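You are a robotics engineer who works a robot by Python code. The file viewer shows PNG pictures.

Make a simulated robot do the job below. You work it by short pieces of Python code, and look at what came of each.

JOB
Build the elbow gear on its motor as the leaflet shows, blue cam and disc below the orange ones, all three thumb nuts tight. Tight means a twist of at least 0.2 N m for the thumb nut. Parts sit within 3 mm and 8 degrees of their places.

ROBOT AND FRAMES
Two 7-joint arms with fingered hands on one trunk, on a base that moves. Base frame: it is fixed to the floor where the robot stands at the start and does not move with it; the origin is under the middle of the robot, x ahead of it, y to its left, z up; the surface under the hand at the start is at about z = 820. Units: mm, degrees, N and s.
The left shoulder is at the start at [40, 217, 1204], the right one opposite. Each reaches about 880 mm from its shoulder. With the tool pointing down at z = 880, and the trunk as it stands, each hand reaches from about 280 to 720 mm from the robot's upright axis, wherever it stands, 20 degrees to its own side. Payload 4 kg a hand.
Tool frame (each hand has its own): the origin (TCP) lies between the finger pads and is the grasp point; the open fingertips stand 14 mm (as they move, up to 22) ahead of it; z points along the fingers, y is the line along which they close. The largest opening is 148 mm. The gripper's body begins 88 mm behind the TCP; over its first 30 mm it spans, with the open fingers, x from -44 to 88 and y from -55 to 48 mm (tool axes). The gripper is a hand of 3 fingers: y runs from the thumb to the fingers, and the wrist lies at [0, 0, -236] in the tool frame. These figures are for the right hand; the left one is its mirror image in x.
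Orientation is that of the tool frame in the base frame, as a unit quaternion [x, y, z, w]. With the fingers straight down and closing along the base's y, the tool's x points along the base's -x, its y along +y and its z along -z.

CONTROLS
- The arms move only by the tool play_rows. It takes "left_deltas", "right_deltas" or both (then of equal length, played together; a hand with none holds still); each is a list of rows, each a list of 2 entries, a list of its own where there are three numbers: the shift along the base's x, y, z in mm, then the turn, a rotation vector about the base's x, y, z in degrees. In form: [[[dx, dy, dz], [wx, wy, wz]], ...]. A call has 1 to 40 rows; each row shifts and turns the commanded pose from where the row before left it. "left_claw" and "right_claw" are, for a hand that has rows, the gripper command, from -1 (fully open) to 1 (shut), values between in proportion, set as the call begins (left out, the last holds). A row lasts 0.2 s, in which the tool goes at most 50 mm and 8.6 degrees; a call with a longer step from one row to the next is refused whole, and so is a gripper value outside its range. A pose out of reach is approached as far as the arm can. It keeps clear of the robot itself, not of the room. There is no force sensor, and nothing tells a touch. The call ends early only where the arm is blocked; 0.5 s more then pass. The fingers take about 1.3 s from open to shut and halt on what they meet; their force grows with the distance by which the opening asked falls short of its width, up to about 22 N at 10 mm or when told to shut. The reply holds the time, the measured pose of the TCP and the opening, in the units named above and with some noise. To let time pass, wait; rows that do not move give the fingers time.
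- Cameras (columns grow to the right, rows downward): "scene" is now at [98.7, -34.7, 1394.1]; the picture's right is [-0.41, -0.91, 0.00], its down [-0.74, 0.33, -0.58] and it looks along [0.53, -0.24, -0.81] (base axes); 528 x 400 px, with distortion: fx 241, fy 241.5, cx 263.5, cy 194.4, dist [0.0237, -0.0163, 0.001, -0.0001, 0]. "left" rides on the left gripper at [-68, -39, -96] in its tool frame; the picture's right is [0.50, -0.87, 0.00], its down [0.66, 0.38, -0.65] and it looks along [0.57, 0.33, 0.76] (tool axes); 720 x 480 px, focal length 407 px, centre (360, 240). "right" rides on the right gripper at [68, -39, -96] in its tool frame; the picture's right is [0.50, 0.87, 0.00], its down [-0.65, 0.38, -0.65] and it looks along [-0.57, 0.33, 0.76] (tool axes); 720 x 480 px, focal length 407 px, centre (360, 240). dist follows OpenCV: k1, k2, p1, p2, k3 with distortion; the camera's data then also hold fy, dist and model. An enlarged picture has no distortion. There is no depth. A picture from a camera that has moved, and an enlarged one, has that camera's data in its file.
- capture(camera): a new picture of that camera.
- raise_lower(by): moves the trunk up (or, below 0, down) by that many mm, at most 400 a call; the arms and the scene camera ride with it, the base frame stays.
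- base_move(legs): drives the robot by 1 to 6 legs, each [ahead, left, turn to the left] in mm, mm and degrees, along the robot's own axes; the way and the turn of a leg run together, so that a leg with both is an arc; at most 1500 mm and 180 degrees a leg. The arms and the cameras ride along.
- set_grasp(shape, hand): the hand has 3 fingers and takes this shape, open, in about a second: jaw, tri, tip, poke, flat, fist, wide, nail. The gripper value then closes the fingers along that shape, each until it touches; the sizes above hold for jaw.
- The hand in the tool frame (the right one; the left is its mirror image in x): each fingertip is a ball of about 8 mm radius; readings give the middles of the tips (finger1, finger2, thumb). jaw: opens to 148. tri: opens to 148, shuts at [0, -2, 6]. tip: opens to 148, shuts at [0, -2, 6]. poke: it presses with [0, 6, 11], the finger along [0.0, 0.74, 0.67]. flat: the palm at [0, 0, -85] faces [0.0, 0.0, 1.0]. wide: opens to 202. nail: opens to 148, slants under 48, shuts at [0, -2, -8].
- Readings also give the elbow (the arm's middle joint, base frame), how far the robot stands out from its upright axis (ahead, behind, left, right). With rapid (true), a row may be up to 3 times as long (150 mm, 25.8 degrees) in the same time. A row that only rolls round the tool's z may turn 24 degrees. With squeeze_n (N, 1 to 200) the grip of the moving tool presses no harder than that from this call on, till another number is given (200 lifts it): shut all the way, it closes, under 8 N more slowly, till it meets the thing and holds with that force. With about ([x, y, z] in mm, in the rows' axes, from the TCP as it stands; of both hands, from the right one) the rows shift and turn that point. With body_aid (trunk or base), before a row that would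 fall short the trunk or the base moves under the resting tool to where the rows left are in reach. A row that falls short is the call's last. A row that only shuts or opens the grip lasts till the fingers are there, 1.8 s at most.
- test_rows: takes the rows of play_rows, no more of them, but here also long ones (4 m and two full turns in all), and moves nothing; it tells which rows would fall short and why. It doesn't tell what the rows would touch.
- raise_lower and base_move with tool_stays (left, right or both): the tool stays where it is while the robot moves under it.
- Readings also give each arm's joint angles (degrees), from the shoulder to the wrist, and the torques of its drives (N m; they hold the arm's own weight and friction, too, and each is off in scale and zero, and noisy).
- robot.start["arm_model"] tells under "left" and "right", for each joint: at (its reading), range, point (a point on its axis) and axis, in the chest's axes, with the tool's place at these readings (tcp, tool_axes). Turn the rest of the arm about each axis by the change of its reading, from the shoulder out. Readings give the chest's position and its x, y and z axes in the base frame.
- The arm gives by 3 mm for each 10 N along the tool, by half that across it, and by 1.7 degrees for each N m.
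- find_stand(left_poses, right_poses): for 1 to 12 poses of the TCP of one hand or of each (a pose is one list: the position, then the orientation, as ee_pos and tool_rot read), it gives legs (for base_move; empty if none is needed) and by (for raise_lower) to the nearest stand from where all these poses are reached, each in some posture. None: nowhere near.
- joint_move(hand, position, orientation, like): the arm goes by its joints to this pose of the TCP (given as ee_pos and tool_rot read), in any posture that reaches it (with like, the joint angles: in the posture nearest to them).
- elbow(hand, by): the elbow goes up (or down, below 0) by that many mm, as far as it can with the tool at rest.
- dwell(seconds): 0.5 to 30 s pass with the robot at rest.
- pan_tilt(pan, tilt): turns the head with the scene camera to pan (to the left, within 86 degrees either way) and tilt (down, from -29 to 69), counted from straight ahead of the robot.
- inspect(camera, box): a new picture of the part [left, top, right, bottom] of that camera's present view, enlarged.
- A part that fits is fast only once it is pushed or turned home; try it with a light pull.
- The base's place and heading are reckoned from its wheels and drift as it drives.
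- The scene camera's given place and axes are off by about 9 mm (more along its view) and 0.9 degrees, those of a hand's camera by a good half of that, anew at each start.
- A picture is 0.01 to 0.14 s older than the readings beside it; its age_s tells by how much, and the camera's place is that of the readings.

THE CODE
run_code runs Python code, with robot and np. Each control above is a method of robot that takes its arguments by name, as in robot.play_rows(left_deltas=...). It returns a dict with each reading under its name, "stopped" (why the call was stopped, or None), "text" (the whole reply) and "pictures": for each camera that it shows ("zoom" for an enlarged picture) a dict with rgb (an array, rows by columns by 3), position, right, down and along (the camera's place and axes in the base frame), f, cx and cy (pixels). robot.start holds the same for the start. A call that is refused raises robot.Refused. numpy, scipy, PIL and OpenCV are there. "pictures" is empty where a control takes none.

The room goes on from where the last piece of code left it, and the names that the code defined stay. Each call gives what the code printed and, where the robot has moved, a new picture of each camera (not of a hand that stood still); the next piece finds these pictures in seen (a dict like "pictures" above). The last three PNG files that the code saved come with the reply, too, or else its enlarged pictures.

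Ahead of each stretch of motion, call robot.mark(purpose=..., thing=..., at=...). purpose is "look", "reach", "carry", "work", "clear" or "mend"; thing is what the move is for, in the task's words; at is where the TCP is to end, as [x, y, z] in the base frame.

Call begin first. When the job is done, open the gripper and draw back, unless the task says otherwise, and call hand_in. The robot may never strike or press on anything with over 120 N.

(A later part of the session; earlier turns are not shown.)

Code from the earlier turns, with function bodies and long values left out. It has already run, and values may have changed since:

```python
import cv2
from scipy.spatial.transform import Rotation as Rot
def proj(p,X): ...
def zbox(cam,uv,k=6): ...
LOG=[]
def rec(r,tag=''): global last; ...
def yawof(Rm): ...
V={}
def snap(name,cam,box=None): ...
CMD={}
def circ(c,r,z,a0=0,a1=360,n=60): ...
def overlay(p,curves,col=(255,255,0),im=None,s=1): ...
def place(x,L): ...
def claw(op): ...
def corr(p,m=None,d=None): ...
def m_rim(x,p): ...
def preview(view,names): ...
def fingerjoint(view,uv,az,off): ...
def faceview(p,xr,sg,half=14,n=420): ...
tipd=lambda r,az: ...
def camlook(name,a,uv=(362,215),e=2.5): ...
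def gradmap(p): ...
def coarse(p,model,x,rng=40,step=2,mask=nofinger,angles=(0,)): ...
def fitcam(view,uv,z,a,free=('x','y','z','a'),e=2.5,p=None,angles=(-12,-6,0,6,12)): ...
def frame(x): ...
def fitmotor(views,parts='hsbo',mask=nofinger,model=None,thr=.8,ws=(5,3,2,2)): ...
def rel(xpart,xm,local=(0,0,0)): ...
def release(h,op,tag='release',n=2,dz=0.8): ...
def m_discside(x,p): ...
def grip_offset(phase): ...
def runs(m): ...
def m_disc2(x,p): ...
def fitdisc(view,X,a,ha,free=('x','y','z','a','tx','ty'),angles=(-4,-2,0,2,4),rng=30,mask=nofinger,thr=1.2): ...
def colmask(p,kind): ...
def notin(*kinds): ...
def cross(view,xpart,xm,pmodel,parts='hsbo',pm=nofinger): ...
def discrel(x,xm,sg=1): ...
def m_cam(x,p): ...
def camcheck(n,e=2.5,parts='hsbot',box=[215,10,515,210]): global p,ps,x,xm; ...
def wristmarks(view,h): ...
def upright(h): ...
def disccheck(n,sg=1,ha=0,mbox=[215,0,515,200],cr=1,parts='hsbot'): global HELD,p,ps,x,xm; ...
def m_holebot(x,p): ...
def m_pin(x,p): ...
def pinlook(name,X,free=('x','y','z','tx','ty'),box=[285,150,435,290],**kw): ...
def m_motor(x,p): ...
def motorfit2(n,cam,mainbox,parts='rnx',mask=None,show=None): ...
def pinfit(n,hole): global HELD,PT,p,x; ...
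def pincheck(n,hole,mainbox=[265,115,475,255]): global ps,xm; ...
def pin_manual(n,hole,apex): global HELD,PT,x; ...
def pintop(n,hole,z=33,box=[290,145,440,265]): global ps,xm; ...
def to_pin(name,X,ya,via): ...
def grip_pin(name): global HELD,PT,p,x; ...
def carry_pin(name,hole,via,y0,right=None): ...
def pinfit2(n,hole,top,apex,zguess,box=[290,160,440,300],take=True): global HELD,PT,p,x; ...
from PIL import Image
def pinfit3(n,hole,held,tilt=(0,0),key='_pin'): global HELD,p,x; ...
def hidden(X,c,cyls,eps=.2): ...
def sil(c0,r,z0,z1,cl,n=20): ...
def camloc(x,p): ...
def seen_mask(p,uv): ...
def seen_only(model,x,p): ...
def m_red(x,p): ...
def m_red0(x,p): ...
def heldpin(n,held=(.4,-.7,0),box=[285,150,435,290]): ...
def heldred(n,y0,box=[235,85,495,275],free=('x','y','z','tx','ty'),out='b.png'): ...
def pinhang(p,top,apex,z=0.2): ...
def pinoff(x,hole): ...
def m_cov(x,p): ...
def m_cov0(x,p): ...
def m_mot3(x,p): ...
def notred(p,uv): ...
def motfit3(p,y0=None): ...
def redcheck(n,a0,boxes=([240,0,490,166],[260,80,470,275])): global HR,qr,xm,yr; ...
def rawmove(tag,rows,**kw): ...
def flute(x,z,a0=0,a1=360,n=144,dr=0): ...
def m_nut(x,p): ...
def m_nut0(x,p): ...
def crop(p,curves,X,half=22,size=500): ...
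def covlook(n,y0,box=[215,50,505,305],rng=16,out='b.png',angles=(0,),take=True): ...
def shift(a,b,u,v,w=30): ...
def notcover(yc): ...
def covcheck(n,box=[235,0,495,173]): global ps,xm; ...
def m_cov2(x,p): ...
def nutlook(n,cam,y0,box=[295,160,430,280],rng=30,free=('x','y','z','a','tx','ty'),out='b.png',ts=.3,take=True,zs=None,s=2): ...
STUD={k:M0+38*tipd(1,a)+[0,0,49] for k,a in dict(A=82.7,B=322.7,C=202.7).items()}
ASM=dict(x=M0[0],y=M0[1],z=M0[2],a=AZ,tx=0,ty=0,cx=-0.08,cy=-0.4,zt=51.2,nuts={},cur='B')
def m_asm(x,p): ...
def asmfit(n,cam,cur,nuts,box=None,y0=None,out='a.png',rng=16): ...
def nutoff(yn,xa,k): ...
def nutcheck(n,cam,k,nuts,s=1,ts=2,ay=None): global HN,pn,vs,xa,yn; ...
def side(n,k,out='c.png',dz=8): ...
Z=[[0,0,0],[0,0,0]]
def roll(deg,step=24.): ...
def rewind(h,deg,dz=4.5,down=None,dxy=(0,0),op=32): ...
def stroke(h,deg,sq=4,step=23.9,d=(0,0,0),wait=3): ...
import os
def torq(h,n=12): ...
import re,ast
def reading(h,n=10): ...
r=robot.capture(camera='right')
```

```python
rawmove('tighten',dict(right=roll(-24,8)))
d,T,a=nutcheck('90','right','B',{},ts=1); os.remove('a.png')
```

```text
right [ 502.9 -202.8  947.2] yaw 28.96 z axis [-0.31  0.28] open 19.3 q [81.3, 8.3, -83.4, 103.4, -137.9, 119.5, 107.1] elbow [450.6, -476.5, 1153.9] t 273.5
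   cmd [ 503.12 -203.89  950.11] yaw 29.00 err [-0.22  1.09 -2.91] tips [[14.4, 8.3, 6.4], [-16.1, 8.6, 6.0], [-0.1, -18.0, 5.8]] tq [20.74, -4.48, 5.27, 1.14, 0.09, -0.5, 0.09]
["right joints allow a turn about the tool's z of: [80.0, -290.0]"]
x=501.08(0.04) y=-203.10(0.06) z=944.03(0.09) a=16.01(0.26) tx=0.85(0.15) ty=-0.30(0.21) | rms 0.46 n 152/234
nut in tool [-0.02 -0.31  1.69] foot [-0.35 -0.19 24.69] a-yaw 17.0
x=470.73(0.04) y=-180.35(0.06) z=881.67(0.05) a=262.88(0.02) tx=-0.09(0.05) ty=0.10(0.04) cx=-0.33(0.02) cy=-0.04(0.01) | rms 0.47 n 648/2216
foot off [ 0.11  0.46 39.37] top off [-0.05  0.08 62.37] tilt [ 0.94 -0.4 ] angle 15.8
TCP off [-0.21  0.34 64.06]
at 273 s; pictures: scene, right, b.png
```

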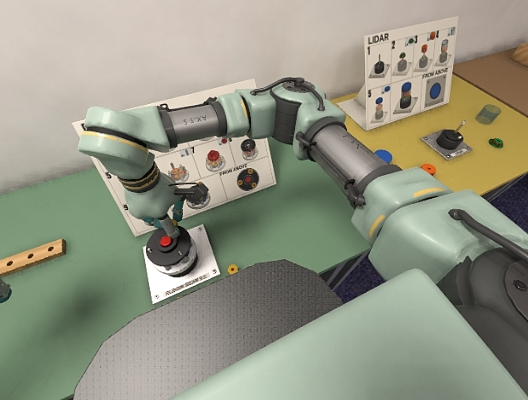

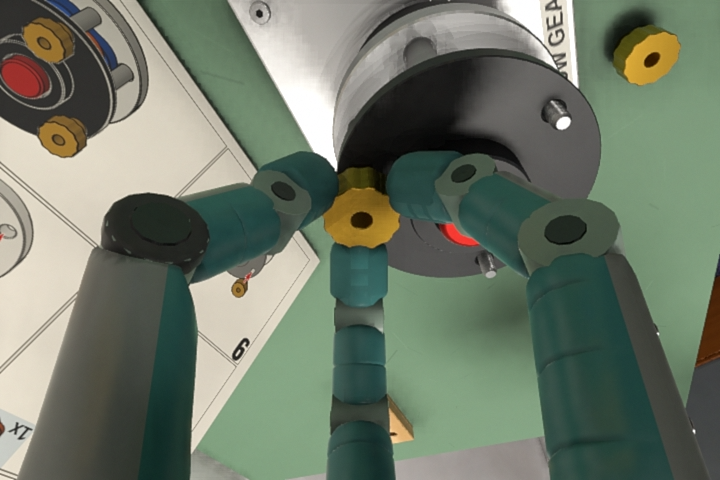

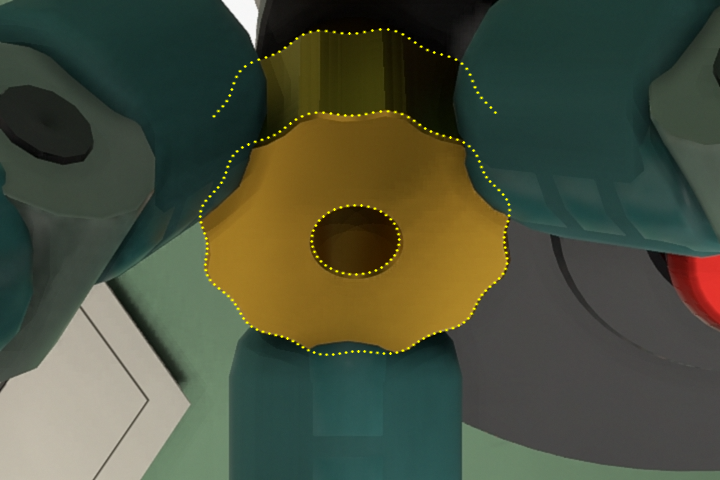

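```python
def short(h,deg=48,sq=10,op=31,step=8,d=(0,0,0)):
    rawmove('back',{h:[Z]+roll(deg)},**{h+'_claw':claw(op)})
    return stroke(h,deg,sq=sq,step=step,d=d,wait=3)
short('right',d=(0,0,.3))
d,T,a=nutcheck('91','right','B',{},ts=1); os.remove('a.png'); side('91','B')
```

```text
right [ 503.1 -203.   948.5] yaw 77.02 z axis [-0.34 -0.12] open 31.3 q [87.2, 8.5, -90.3, 103.0, -127.9, 109.4, 65.0] elbow [457.2, -477.9, 1192.3] t 275.4
   cmd [ 503.12 -203.89  950.11] yaw 77.00 err [-0.02  0.89 -1.61] tips [[21.1, 12.0, 5.9], [-19.8, 11.6, 6.4], [0.5, -23.8, 6.2]] tq [21.33, 0.14, 3.44, 0.36, 0.14, -0.1, -0.01]
["right joints allow a turn about the tool's z of: [130.0, -240.0]"]
right [ 502.5 -202.4  948.2] yaw 28.96 z axis [-0.06  0.22] open 20.7 q [81.8, 8.6, -83.6, 103.6, -137.2, 119.0, 107.4] elbow [452.5, -481.5, 1157.6] t 278.5
   cmd [ 503.12 -203.89  950.41] yaw 29.00 err [-0.62  1.49 -2.21] tips [[16.4, 8.9, 4.5], [-14.7, 9.4, 4.8], [0.3, -17.9, 5.3]] tq [19.0, -1.85, 4.03, 1.27, 0.44, 0.71, 0.09]
["right joints allow a turn about the tool's z of: [80.0, -290.0]"]
x=501.62(0.04) y=-203.78(0.06) z=944.64(0.09) a=29.41(0.25) tx=0.78(0.15) ty=-0.51(0.18) | rms 0.47 n 154/234
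nut in tool [0.81 0.15 2.74] foot [ 0.48  0.23 25.74] a-yaw 0.5
x=471.34(0.05) y=-180.52(0.07) z=881.91(0.05) a=262.66(0.02) tx=0.12(0.05) ty=0.03(0.06) cx=-0.37(0.03) cy=-0.10(0.02) | rms 0.52 n 645/2216
foot off [ 0.25  0.19 39.8 ] top off [ 0.03 -0.08 62.8 ] tilt [ 0.65 -0.54] angle 29.5
TCP off [ 0.82  0.18 65.54]
at 278 s; pictures: scene, b.png, c.png
```

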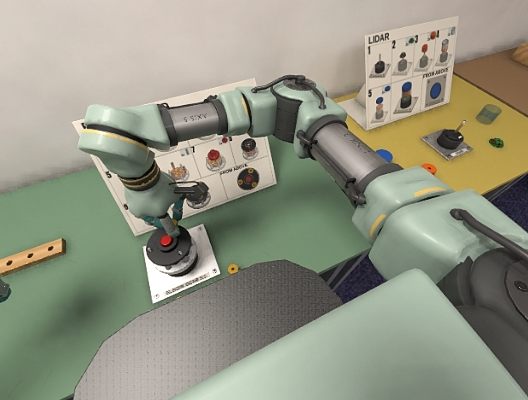

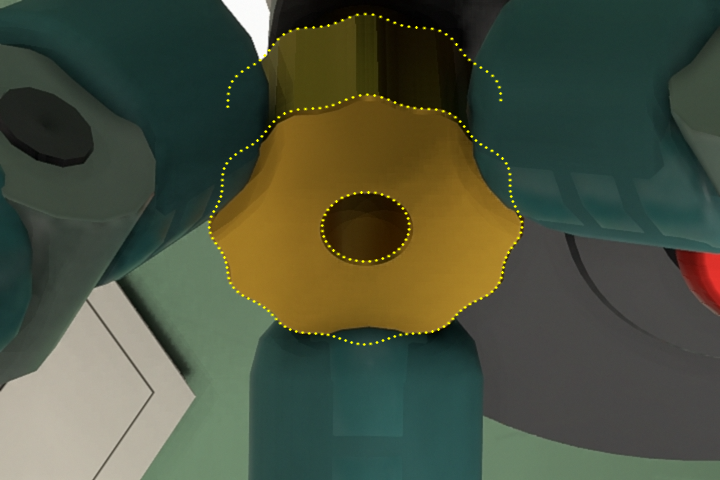

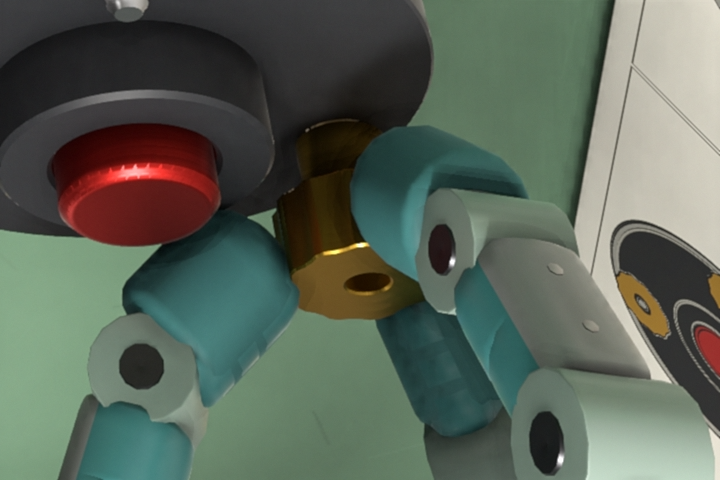

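```python
q=corr(snap('92left','left')); uv=proj(q,STUD['B']+[-3,0,-5])[0]
p=corr(snap('92l','left',zbox('left',uv))); 
xs,vs2=asmfit('92','left','B',dict(B=39.3),y0=dict(ASM,cx=-.25,cy=0),out='a.png')
cl,az=camloc(xs,p); c=38*tipd(1,60)[:2]; a2=np.degrees(np.arctan2(cl[1]-c[1],cl[0]-c[0]))
cur=place(xs,[circ(c,6.9,39.2,a2-90,a2+90,25),circ(c,12.2,39.2+11.2,a2-90,a2+90,25),circ(c,3.45,62.2,n=25),circ(c,12.2,62.2,n=50)])
im=overlay(p,cur+seen_only(m_asm,xs,p),s=4); c0=(proj(p,STUD['B'])[0]*4).astype(int)
im=im[max(c0[1]-450,0):c0[1]+550,c0[0]-600:c0[0]+600]; Image.fromarray((255*(im/255.)**.6).astype(np.uint8)).save('b.png')
```

```text
x=471.72(0.04) y=-180.95(0.23) z=883.16(0.11) a=262.82(0.03) tx=-0.26(0.03) ty=0.03(0.03) cx=0.81(0.04) cy=-0.28(0.03) | rms 0.55 n 1211/2216
at 278 s; pictures: a.png, b.png
```

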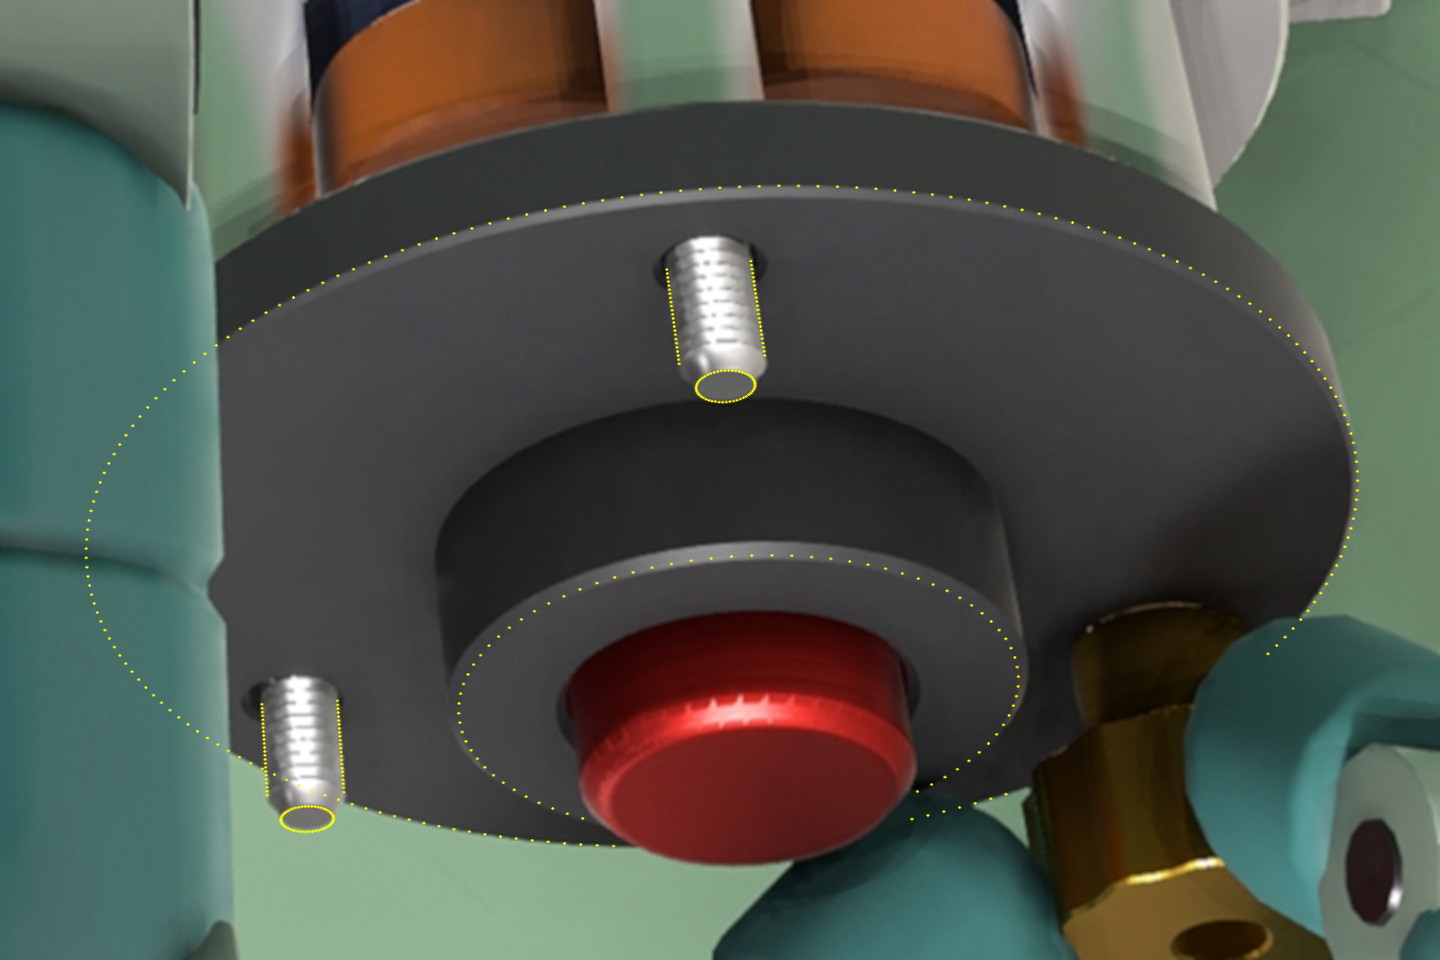

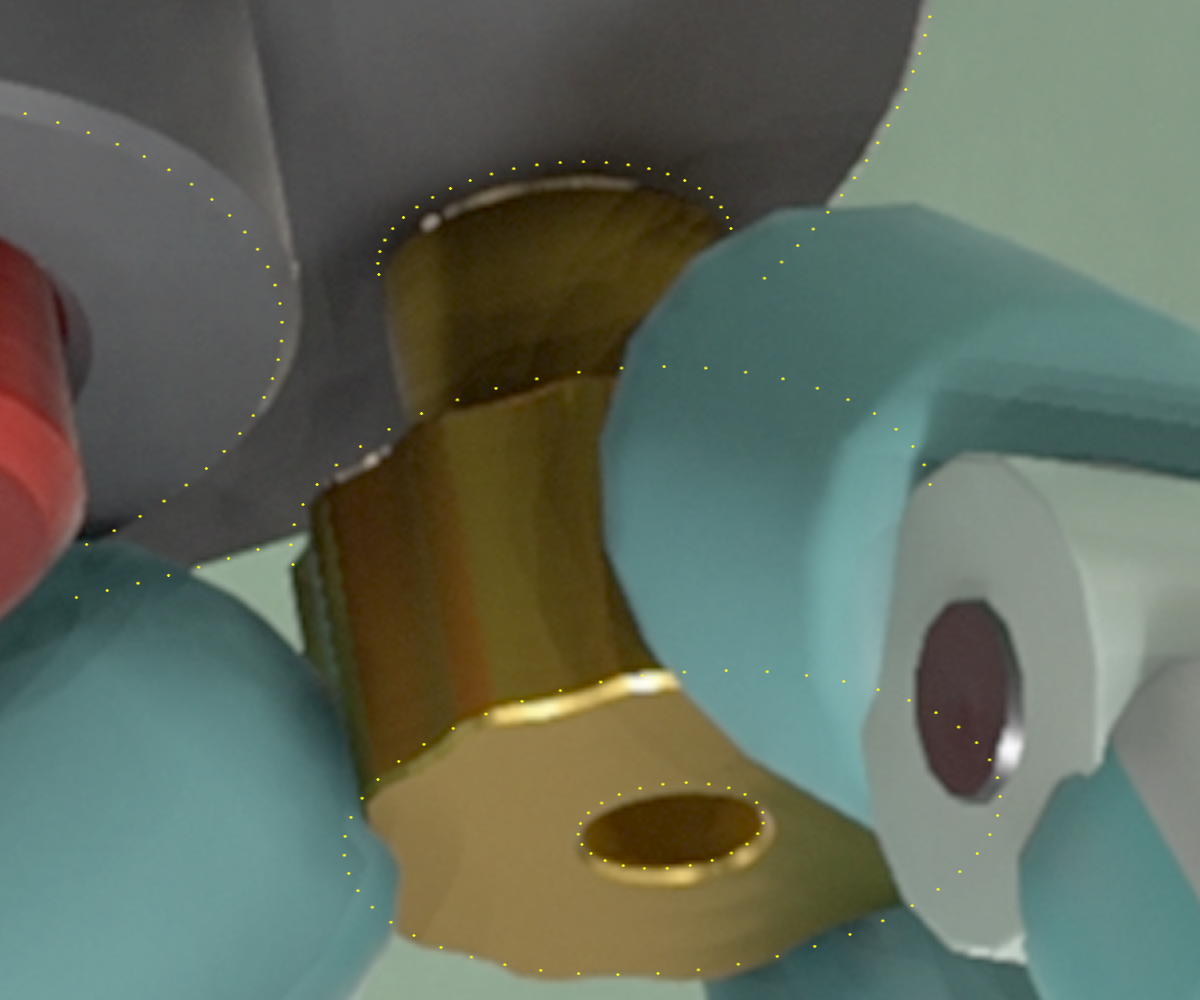

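```python
short('right',d=(-.3,0,-.3))
d,T,a=nutcheck('93','right','B',{},ts=1); os.remove('a.png')
```

```text
right [ 502.6 -202.2  948.6] yaw 77.09 z axis [-0.32  0.04] open 28.8 q [87.5, 8.8, -90.5, 103.2, -127.4, 108.8, 65.1] elbow [456.5, -482.7, 1192.1] t 280.3
   cmd [ 503.12 -203.89  950.41] yaw 77.00 err [-0.52  1.69 -1.81] tips [[20.4, 11.7, 5.9], [-19.8, 11.8, 5.8], [-0.5, -23.4, 6.7]] tq [19.69, -0.06, 4.38, 0.82, -0.01, -0.05, -0.05]
["right joints allow a turn about the tool's z of: [130.0, -240.0]"]
right [ 503.  -202.5  948.4] yaw 29.32 z axis [-0.03  0.11] open 18.8 q [82.0, 8.5, -84.0, 103.6, -137.1, 118.7, 107.5] elbow [454.4, -479.9, 1158.6] t 283.0
   cmd [ 502.82 -203.89  950.11] yaw 29.00 err [ 0.18  1.39 -1.71] tips [[16.7, 5.7, 6.4], [-13.8, 10.1, 4.9], [0.3, -17.2, 5.5]] tq [19.21, -2.85, 4.4, 1.72, 0.6, 0.73, 0.32]
["right joints allow a turn about the tool's z of: [80.0, -290.0]"]
x=501.60(0.04) y=-203.46(0.06) z=944.44(0.09) a=33.32(0.27) tx=0.87(0.16) ty=-0.41(0.22) | rms 0.47 n 146/234
nut in tool [1.13 0.57 3.16] foot [ 0.85  0.74 26.16] a-yaw 4.1
x=471.33(0.05) y=-180.26(0.07) z=881.95(0.05) a=262.73(0.02) tx=0.13(0.06) ty=-0.07(0.06) cx=-0.36(0.03) cy=-0.10(0.02) | rms 0.52 n 643/2216
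foot off [ 0.24  0.25 39.51] top off [ 0.1  -0.04 62.51] tilt [ 0.74 -0.34] angle 3.3
TCP off [ 1.37  0.01 65.67]
at 283 s; pictures: scene, b.png
```

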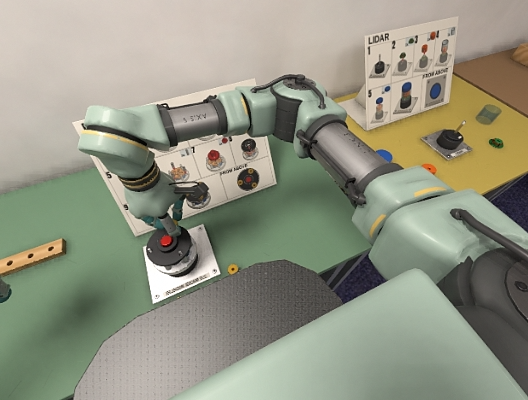

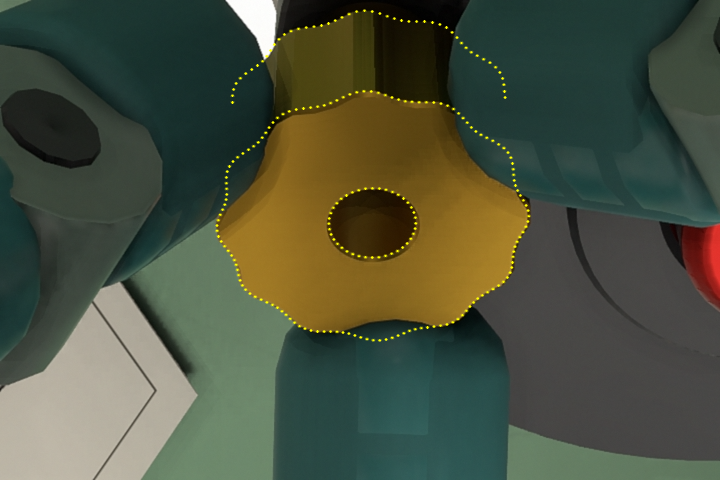

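```python
def torque(h,n=4):
    v=[];y=[]
    for i in range(n):
        r=rec(robot.dwell(seconds=0.5),'dwell'); v.append(r[h+'_joint torques'][6]); y.append(yawof(Rot.from_quat(r[h+'_tool_rot']).as_matrix())); 
        LOG[-1][1]['cmd']={k:[c.copy() for c in CMD[k]] for k in CMD}
    print('j7',v,'mean %.3f'%np.mean(v),'yaw',np.round(y,2),'tips',r[h+'_fingertips']); return np.mean(v)
for h in ('right','left'):
    v=np.array([l[1][h+'_joint torques'][6] for l in LOG if h+'_joint torques' in l[1]]); print(h,len(v),v.mean().round(3),v.std().round(3),v[-32:])
torque('right',4)
```

```text
right 112 -0.007 0.056 [-0.02 -0.02  0.   -0.02  0.02 -0.03  0.    0.06 -0.04  0.05 -0.01 -0.07 -0.01  0.   -0.07 -0.05 -0.01 -0.03  0.04  0.    0.04 -0.05  0.07  0.    0.05  0.04
 -0.08  0.09 -0.01  0.09 -0.05  0.32]
left 112 -0.032 0.047 [ 0.03 -0.05 -0.01 -0.07 -0.08 -0.11  0.   -0.05 -0.04 -0.05 -0.03 -0.02 -0.02 -0.1  -0.1  -0.01  0.06 -0.02 -0.02  0.02  0.05  0.   -0.06 -0.03  0.   -0.16
 -0.03 -0.1   0.04 -0.07 -0.02  0.06]
j7 [0.23, 0.2, 0.27, 0.31] mean 0.253 yaw [29.18 29.29 29.29 29.29] tips [[16.5, 8.0, 5.3], [-15.3, 9.1, 5.7], [0.3, -17.8, 5.5]]
at 285 s; pictures: scene
```

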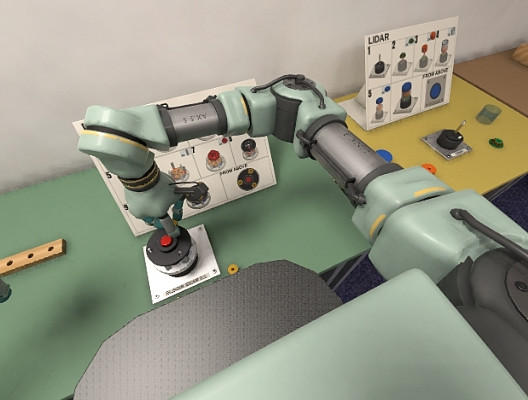

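```python
stroke('right',7,sq=16,step=3.5,d=(-.5,0,0),wait=2)
d,T,a=nutcheck('94','right','B',{},ts=1); os.remove('a.png'); side('94','B')
torque('right',3)
```

```text
right [ 502.4 -202.8  948.5] yaw 22.84 z axis [-0.09 -0.14] open 18.6 q [81.4, 8.3, -83.3, 103.4, -138.2, 120.2, 113.0] elbow [452.8, -476.0, 1154.1] t 286.4
   cmd [ 502.32 -203.89  950.11] yaw 22.00 err [ 0.08  1.09 -1.61] tips [[16.5, 8.0, 5.3], [-15.0, 9.4, 5.0], [-0.1, -17.0, 5.6]] tq [20.48, -2.95, 5.1, 0.91, 0.17, 0.14, 0.31]
["right joints allow a turn about the tool's z of: [80.0, -300.0]"]
x=501.79(0.04) y=-203.41(0.06) z=945.14(0.10) a=28.81(0.26) tx=0.78(0.16) ty=-0.61(0.20) | rms 0.45 n 148/234
nut in tool [0.51 0.38 3.2 ] foot [ 0.12  0.58 26.2 ] a-yaw 6.0
x=471.58(0.05) y=-179.80(0.08) z=882.05(0.06) a=262.58(0.03) tx=0.20(0.07) ty=-0.11(0.06) cx=-0.78(0.04) cy=-0.16(0.02) | rms 0.60 n 508/2216
foot off [ 0.35 -0.06 40.12] top off [ 0.15 -0.3  63.11] tilt [ 0.58 -0.51] angle 28.9
TCP off [ 0.78 -0.43 66.32]
j7 [0.23, 0.28, 0.33] mean 0.280 yaw [22.49 22.49 22.37] tips [[16.5, 8.0, 5.3], [-15.2, 5.6, 5.8], [0.1, -16.1, 6.3]]
at 288 s; pictures: scene, right, b.png, c.png
```

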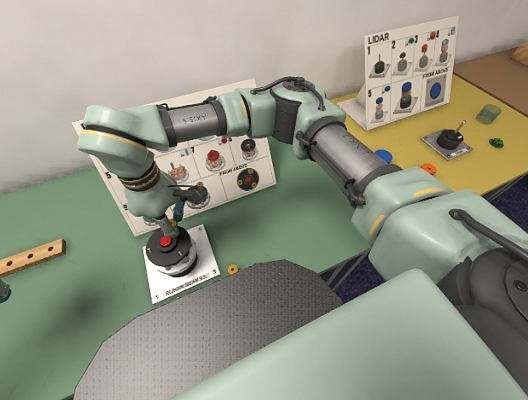

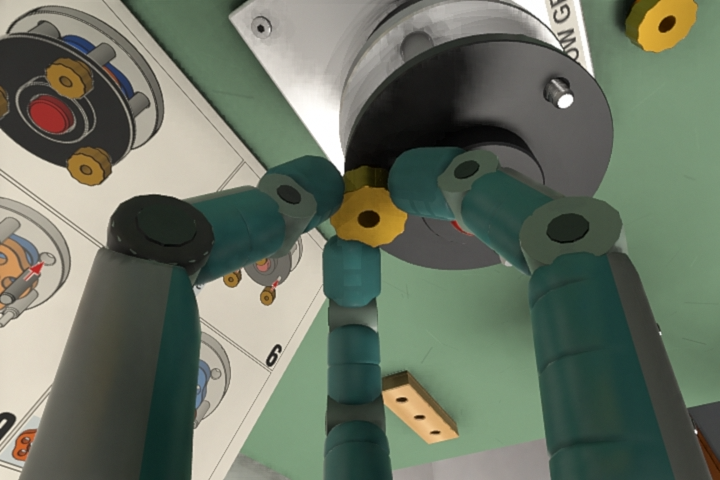

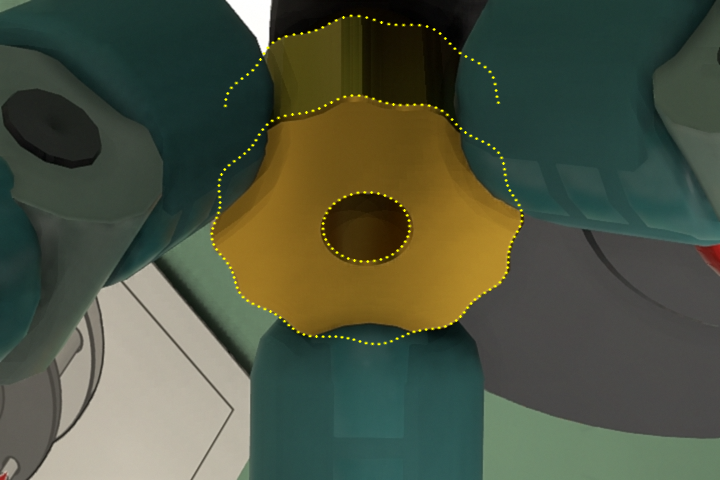

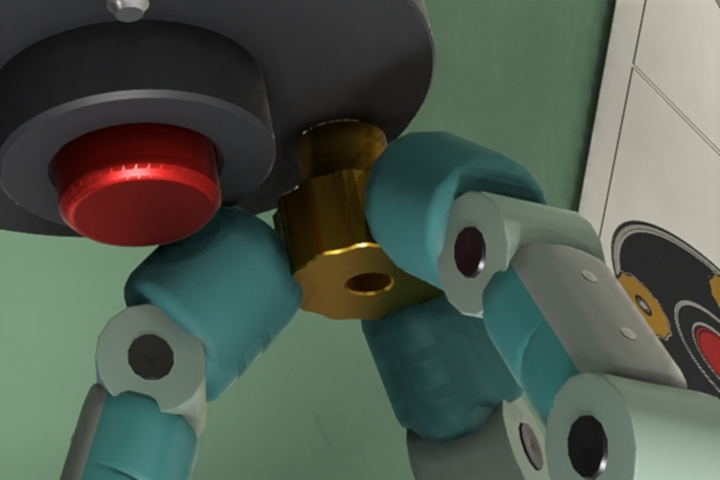

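```python
rawmove('back',{'right':[Z]+roll(48)},right_claw=claw(31))
d,T,a=nutcheck('95','right','B',{},ts=1); os.remove('a.png')
stroke('right',26,sq=15,step=6.5,d=(-T[0]*.6,-T[1]*.6,(64.6-T[2])*.8),wait=4)
d,T,a=nutcheck('96','right','B',{},ts=1); os.remove('a.png')
torque('right',3)
```

```text
right [ 502.3 -203.5  948.6] yaw 70.21 z axis [-0.09 -0.07] open 31.8 q [86.5, 8.7, -88.8, 103.7, -129.6, 111.4, 71.1] elbow [453.7, -481.8, 1182.1] t 289.9
   cmd [ 502.32 -203.89  950.11] yaw 70.00 err [-0.02  0.39 -1.51] tips [[20.0, 11.9, 6.7], [-20.1, 11.7, 6.4], [-0.5, -23.6, 6.6]] tq [20.68, 0.3, 3.69, 0.47, 0.06, 0.07, -0.08]
["right joints allow a turn about the tool's z of: [120.0, -250.0]"]
x=501.35(0.02) y=-203.74(0.05) z=943.67(0.08) a=60.08(0.21) tx=0.76(0.11) ty=0.34(0.14) | rms 0.49 n 224/234
nut in tool [ 0.22 -0.61  3.76] foot [-0.06 -0.4  26.75] a-yaw 19.9
x=470.74(0.08) y=-181.20(0.07) z=881.41(0.06) a=262.44(0.10) tx=-0.04(0.05) ty=0.03(0.04) cx=-0.63(0.04) cy=-0.23(0.07) | rms 0.52 n 407/2216
foot off [ 0.33  0.91 39.27] top off [ 0.45  0.59 62.27] tilt [0.8  0.31] angle 0.3
TCP off [-0.05  1.   66.02]
right [ 501.4 -204.5  948.4] yaw 44.31 z axis [-0.47 -0.07] open 21.7 q [83.8, 8.6, -85.8, 103.4, -133.8, 116.2, 94.0] elbow [453.6, -478.5, 1166.3] t 292.2
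   cmd [ 502.35 -204.49  948.97] yaw 44.00 err [-0.95 -0.01 -0.57] tips [[14.2, 4.1, 5.0], [-13.4, 11.5, 5.3], [0.0, -18.1, 5.0]] tq [22.01, -0.88, 4.88, 0.46, -0.36, -0.34, 0.16]
["right joints allow a turn about the tool's z of: [100.0, -280.0]"]
x=501.79(0.02) y=-204.13(0.07) z=943.41(0.10) a=29.15(0.27) tx=0.77(0.14) ty=-0.13(0.25) | rms 0.45 n 138/234
nut in tool [-1.19 -0.22  2.56] foot [-1.62 -0.14 25.55] a-yaw 14.9
x=471.46(0.04) y=-181.28(0.06) z=881.13(0.05) a=262.98(0.03) tx=0.05(0.04) ty=0.07(0.04) cx=-0.45(0.02) cy=-0.39(0.02) | rms 0.51 n 648/2216
foot off [ 0.    0.38 39.33] top off [-0.08  0.09 62.33] tilt [ 0.72 -0.2 ] angle 28.9
TCP off [-1.07 -0.57 64.9 ]
j7 [0.22, 0.24, 0.23] mean 0.230 yaw [44.41 44.52 44.52] tips [[12.1, 10.0, 5.6], [-14.0, 10.5, 4.4], [0.1, -19.1, 4.8]]
at 294 s; pictures: scene, right, b.png
```

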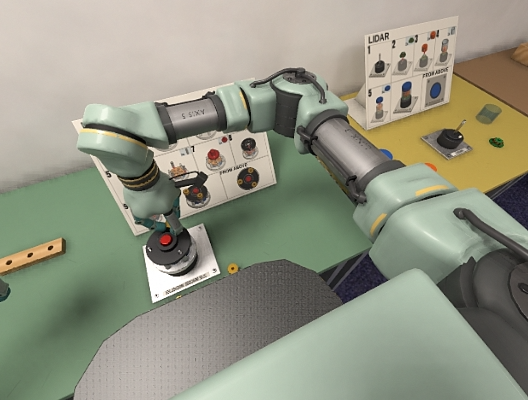

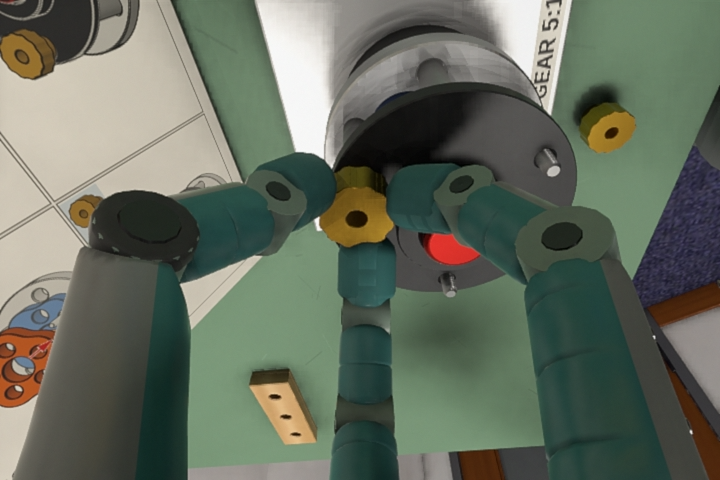

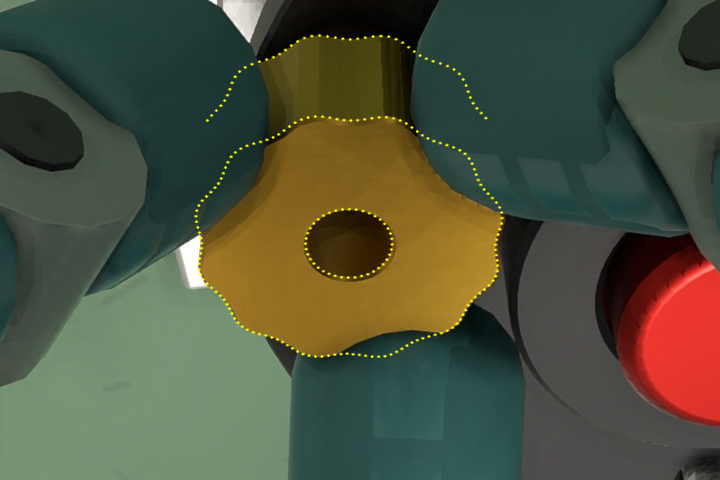

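```python
rawmove('back',{'right':[Z]+roll(33)},right_claw=claw(31))
stroke('right',21,sq=11,step=7,d=(.6,.3,0),wait=3)
d,T,a=nutcheck('97','right','B',{},ts=1); os.remove('a.png'); os.rename('b.png','a1.png')
torque('right',2)
```

```text
right [ 502.1 -203.   949.3] yaw 77.25 z axis [-0.34 -0.13] open 28.6 q [87.7, 8.6, -90.4, 103.3, -127.5, 109.3, 64.9] elbow [455.3, -480.9, 1190.0] t 295.6
   cmd [ 502.35 -204.49  948.97] yaw 77.00 err [-0.25  1.49  0.33] tips [[14.6, 11.5, 5.4], [-17.9, 11.3, 4.7], [-0.2, -20.4, 5.3]] tq [20.01, -0.48, 3.94, 0.58, 0.1, 0.25, -0.03]
["right joints allow a turn about the tool's z of: [130.0, -240.0]"]
right [ 502.5 -202.6  947.5] yaw 56.46 z axis [-0.2  -0.11] open 20.6 q [85.6, 8.7, -87.9, 103.5, -131.1, 112.9, 83.9] elbow [454.5, -480.3, 1179.4] t 298.3
   cmd [ 502.95 -204.19  948.97] yaw 56.00 err [-0.45  1.59 -1.47] tips [[15.9, 6.5, 6.2], [-11.9, 12.7, 4.7], [0.4, -18.2, 6.3]] tq [19.82, -0.92, 3.89, 0.1, 0.17, 0.51, 0.16]
["right joints allow a turn about the tool's z of: [110.0, -270.0]"]
x=501.68(0.02) y=-204.14(0.07) z=944.21(0.10) a=59.06(0.28) tx=0.68(0.13) ty=0.03(0.25) | rms 0.48 n 144/234
nut in tool [ 0.29 -0.11  2.27] foot [-0.05  0.08 25.27] a-yaw 2.7
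x=471.22(0.07) y=-181.51(0.06) z=881.83(0.04) a=262.46(0.07) tx=-0.08(0.04) ty=-0.00(0.05) cx=-0.60(0.03) cy=-0.21(0.05) | rms 0.51 n 452/2216
foot off [ 0.32  0.75 39.35] top off [ 0.34  0.44 62.35] tilt [0.75 0.03] angle 29.3
TCP off [ 0.41  0.76 64.62]
j7 [0.17, 0.19] mean 0.180 yaw [56.21 56.36] tips [[14.6, 7.4, 5.7], [-13.0, 11.7, 4.6], [0.4, -18.2, 6.3]]
at 299 s; pictures: scene, right, a1.png
```

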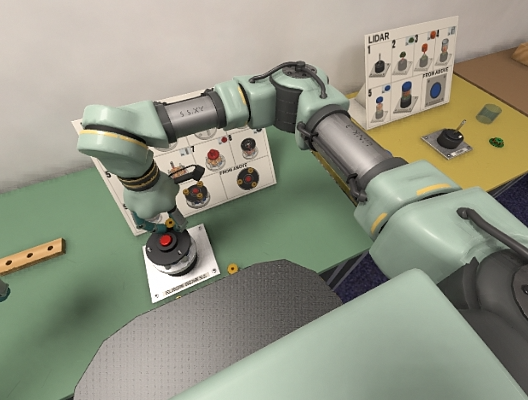

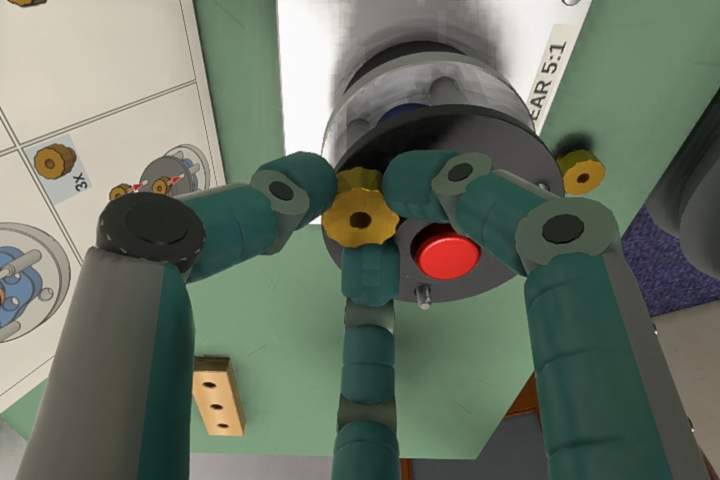

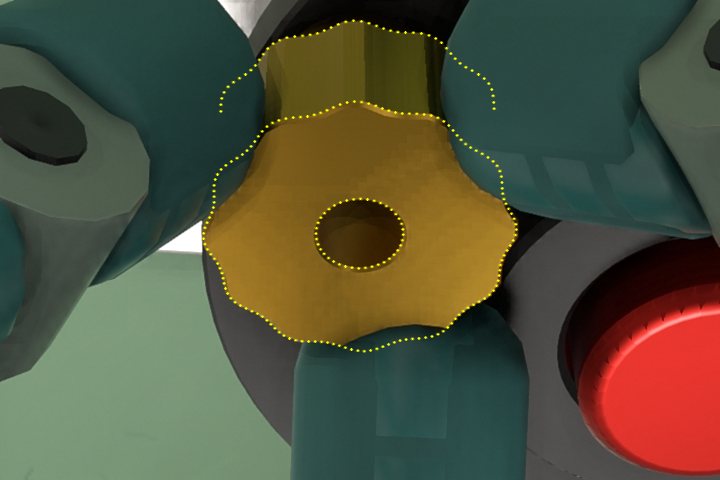

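```python
torque('right',5)
d,T,a=nutcheck('98','right','B',{},ts=1); os.remove('a.png')
ims=[V[k+'n']['rgb'] for k in ('91','93','94','96','97','98')]
Image.fromarray(np.vstack([np.hstack([cv2.resize(i,(540,360)) for i in ims[:3]]),np.hstack([cv2.resize(i,(540,360)) for i in ims[3:]])])).save('b.png')
```

```text
j7 [0.22, 0.18, 0.21, 0.23, 0.19] mean 0.206 yaw [56.36 56.36 56.36 56.36 56.36] tips [[14.6, 7.4, 5.7], [-13.3, 10.6, 5.3], [0.4, -18.2, 6.3]]
x=502.70(0.02) y=-203.86(0.07) z=944.80(0.10) a=59.02(0.26) tx=0.87(0.13) ty=0.16(0.22) | rms 0.47 n 150/234
nut in tool [-0.8  -0.38  2.23] foot [-1.19 -0.21 25.22] a-yaw 2.7
x=472.04(0.07) y=-180.24(0.06) z=881.88(0.04) a=262.53(0.08) tx=-0.07(0.04) ty=0.01(0.06) cx=-0.65(0.03) cy=-0.33(0.05) | rms 0.54 n 461/2216
foot off [ 0.43 -0.21 39.89] top off [ 0.49 -0.58 62.89] tilt [0.94 0.16] angle 29.2
TCP off [-0.25 -1.04 65.12]
at 302 s; pictures: scene, b.png
```

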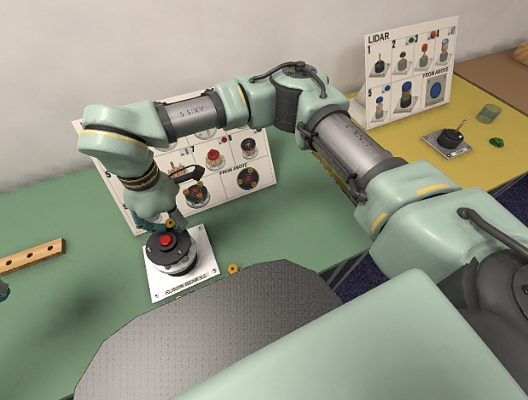

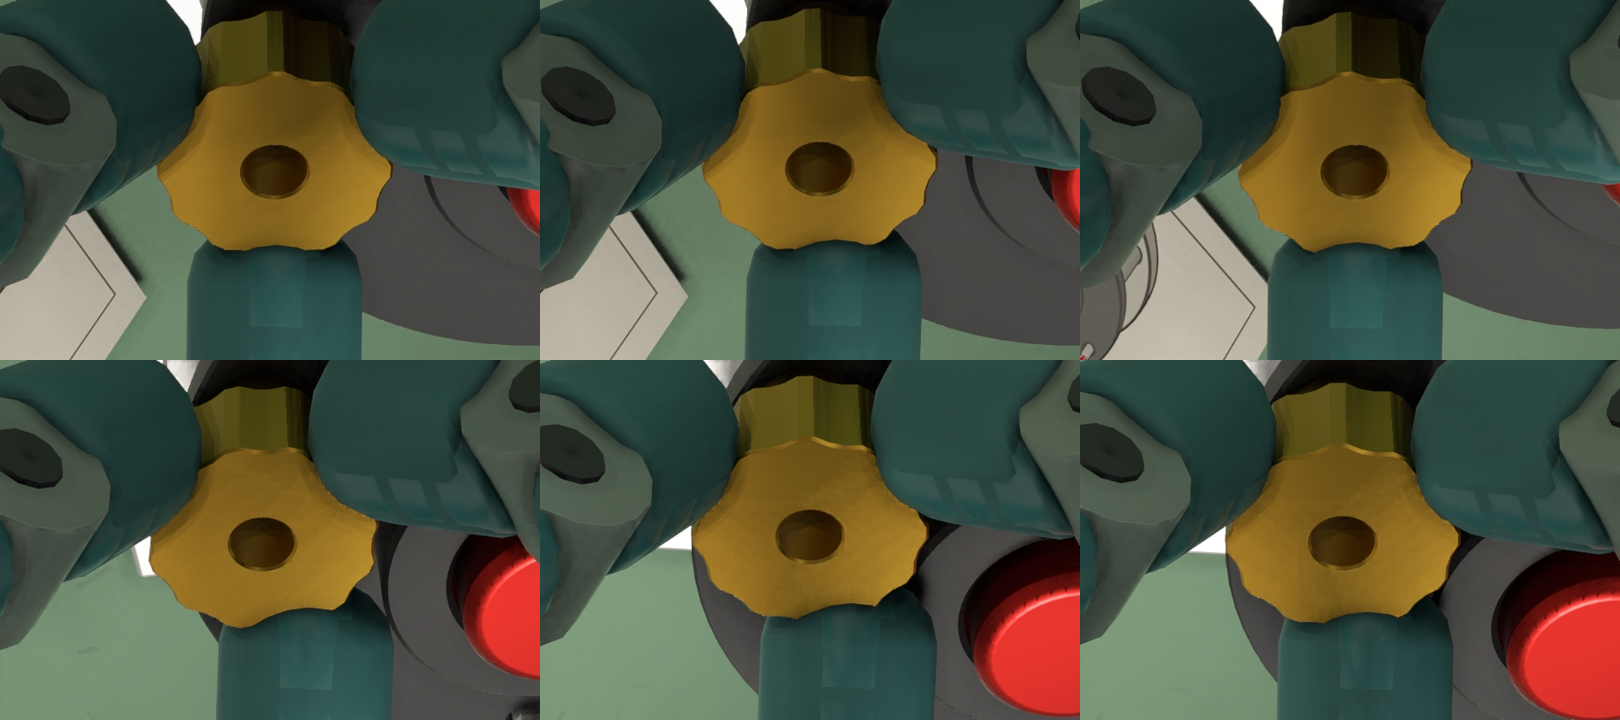

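```python
rawmove('slow',{'right':roll(-8,.6)},right_claw=1,squeeze_n=14)
d,T,a=nutcheck('99','right','B',{},ts=1); os.remove('a.png')
torque('right',4)
```

```text
right [ 503.  -199.7  949.2] yaw 48.41 z axis [0.02 0.51] open 19.6 q [84.6, 8.6, -86.7, 103.4, -132.4, 113.9, 91.1] elbow [454.4, -480.3, 1173.0] t 304.9
   cmd [ 502.95 -204.19  948.97] yaw 48.00 err [0.05 4.49 0.23] tips [[9.6, 13.9, 4.7], [-12.7, 4.0, 3.3], [0.4, -20.1, 6.3]] tq [20.22, 5.24, 2.69, -0.01, -0.38, 1.7, -0.01]
["right joints allow a turn about the tool's z of: [100.0, -270.0]"]
x=500.43(0.04) y=-202.84(0.17) z=946.50(0.26) a=55.58(0.61) tx=0.27(0.33) ty=-1.79(0.29) | rms 0.67 n 78/234
nut in tool [ 4.11 -1.33  0.72] foot [ 3.64 -1.89 23.71] a-yaw 7.1
x=471.21(0.04) y=-179.64(0.05) z=881.40(0.04) a=262.67(0.03) tx=0.04(0.04) ty=-0.12(0.06) cx=-0.76(0.03) cy=-0.36(0.02) | rms 0.59 n 624/2216
foot off [-0.19 -0.02 42.07] top off [-0.86 -0.11 65.06] tilt [ 0.23 -1.67] angle 25.6
TCP off [ 0.87  3.84 65.8 ]
j7 [-0.06, -0.03, 0.0, -0.01] mean -0.025 yaw [48.26 48.26 48.26 48.26] tips [[10.0, 14.1, 4.7], [-12.3, 7.0, 4.2], [-0.2, -19.6, 5.8]]
at 307 s; pictures: scene, right, b.png
```

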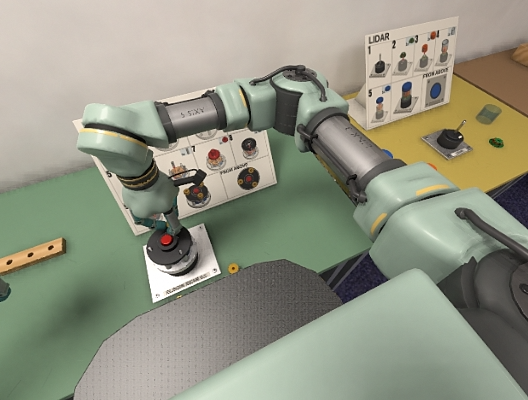

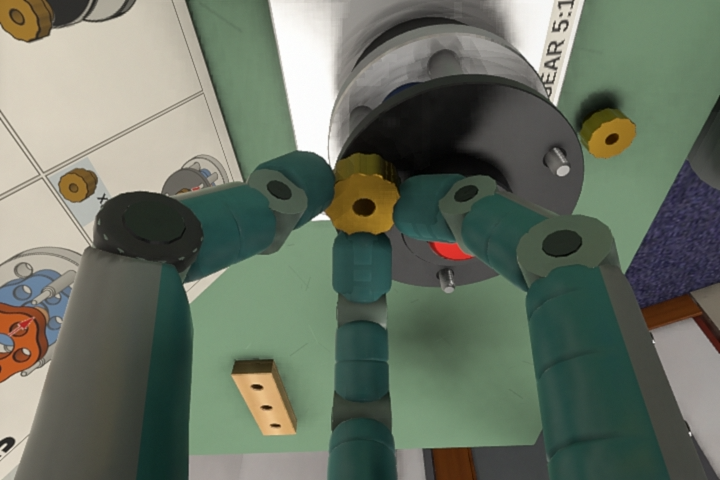

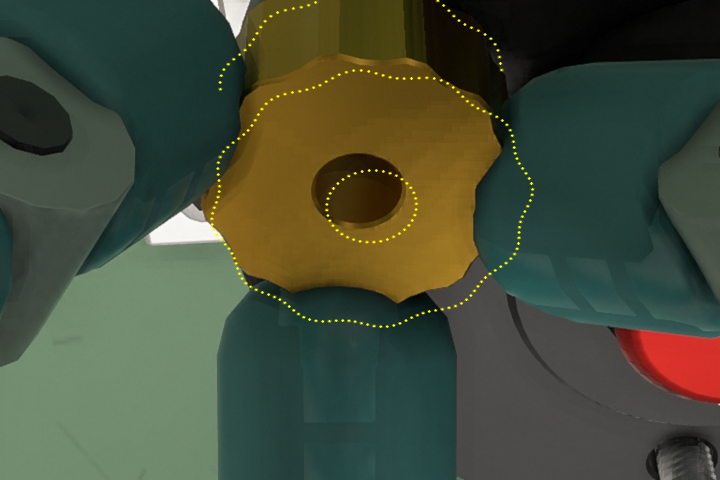

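```python
rawmove('open',{'right':[Z]},right_claw=claw(33))
HN=np.array([0,0,2.5]); d,T,a=nutcheck('100','right','B',{},ts=1); side('100','B')
```

```text
right [ 504.6 -203.6  947.7] yaw 48.16 z axis [-0.2   0.16] open 34.0 q [84.6, 8.8, -86.8, 103.5, -132.5, 114.2, 91.3] elbow [454.0, -481.4, 1173.7] t 308.3
   cmd [ 502.95 -204.19  948.97] yaw 48.00 err [ 1.65  0.59 -1.27] tips [[20.9, 12.8, 6.6], [-20.2, 12.2, 5.7], [0.2, -23.3, 5.1]] tq [20.95, -1.29, 4.45, 0.98, -0.06, -0.01, -0.02]
["right joints allow a turn about the tool's z of: [100.0, -270.0]"]
x=502.37(0.02) y=-203.82(0.06) z=944.28(0.08) a=59.73(0.20) tx=0.81(0.10) ty=-0.22(0.15) | rms 0.48 n 227/234
nut in tool [0.29 0.55 2.04] foot [-0.01  0.68 25.04] a-yaw 11.6
x=471.95(0.04) y=-181.21(0.06) z=881.88(0.04) a=262.72(0.04) tx=0.02(0.04) ty=0.02(0.04) cx=-0.67(0.03) cy=-0.31(0.03) | rms 0.52 n 523/2216
foot off [ 0.26  0.75 39.43] top off [ 0.16  0.43 62.43] tilt [ 0.78 -0.24] angle 29.7
TCP off [ 0.77  0.28 64.47]
at 308 s; pictures: scene, right, b.png, a.png, c.png
```

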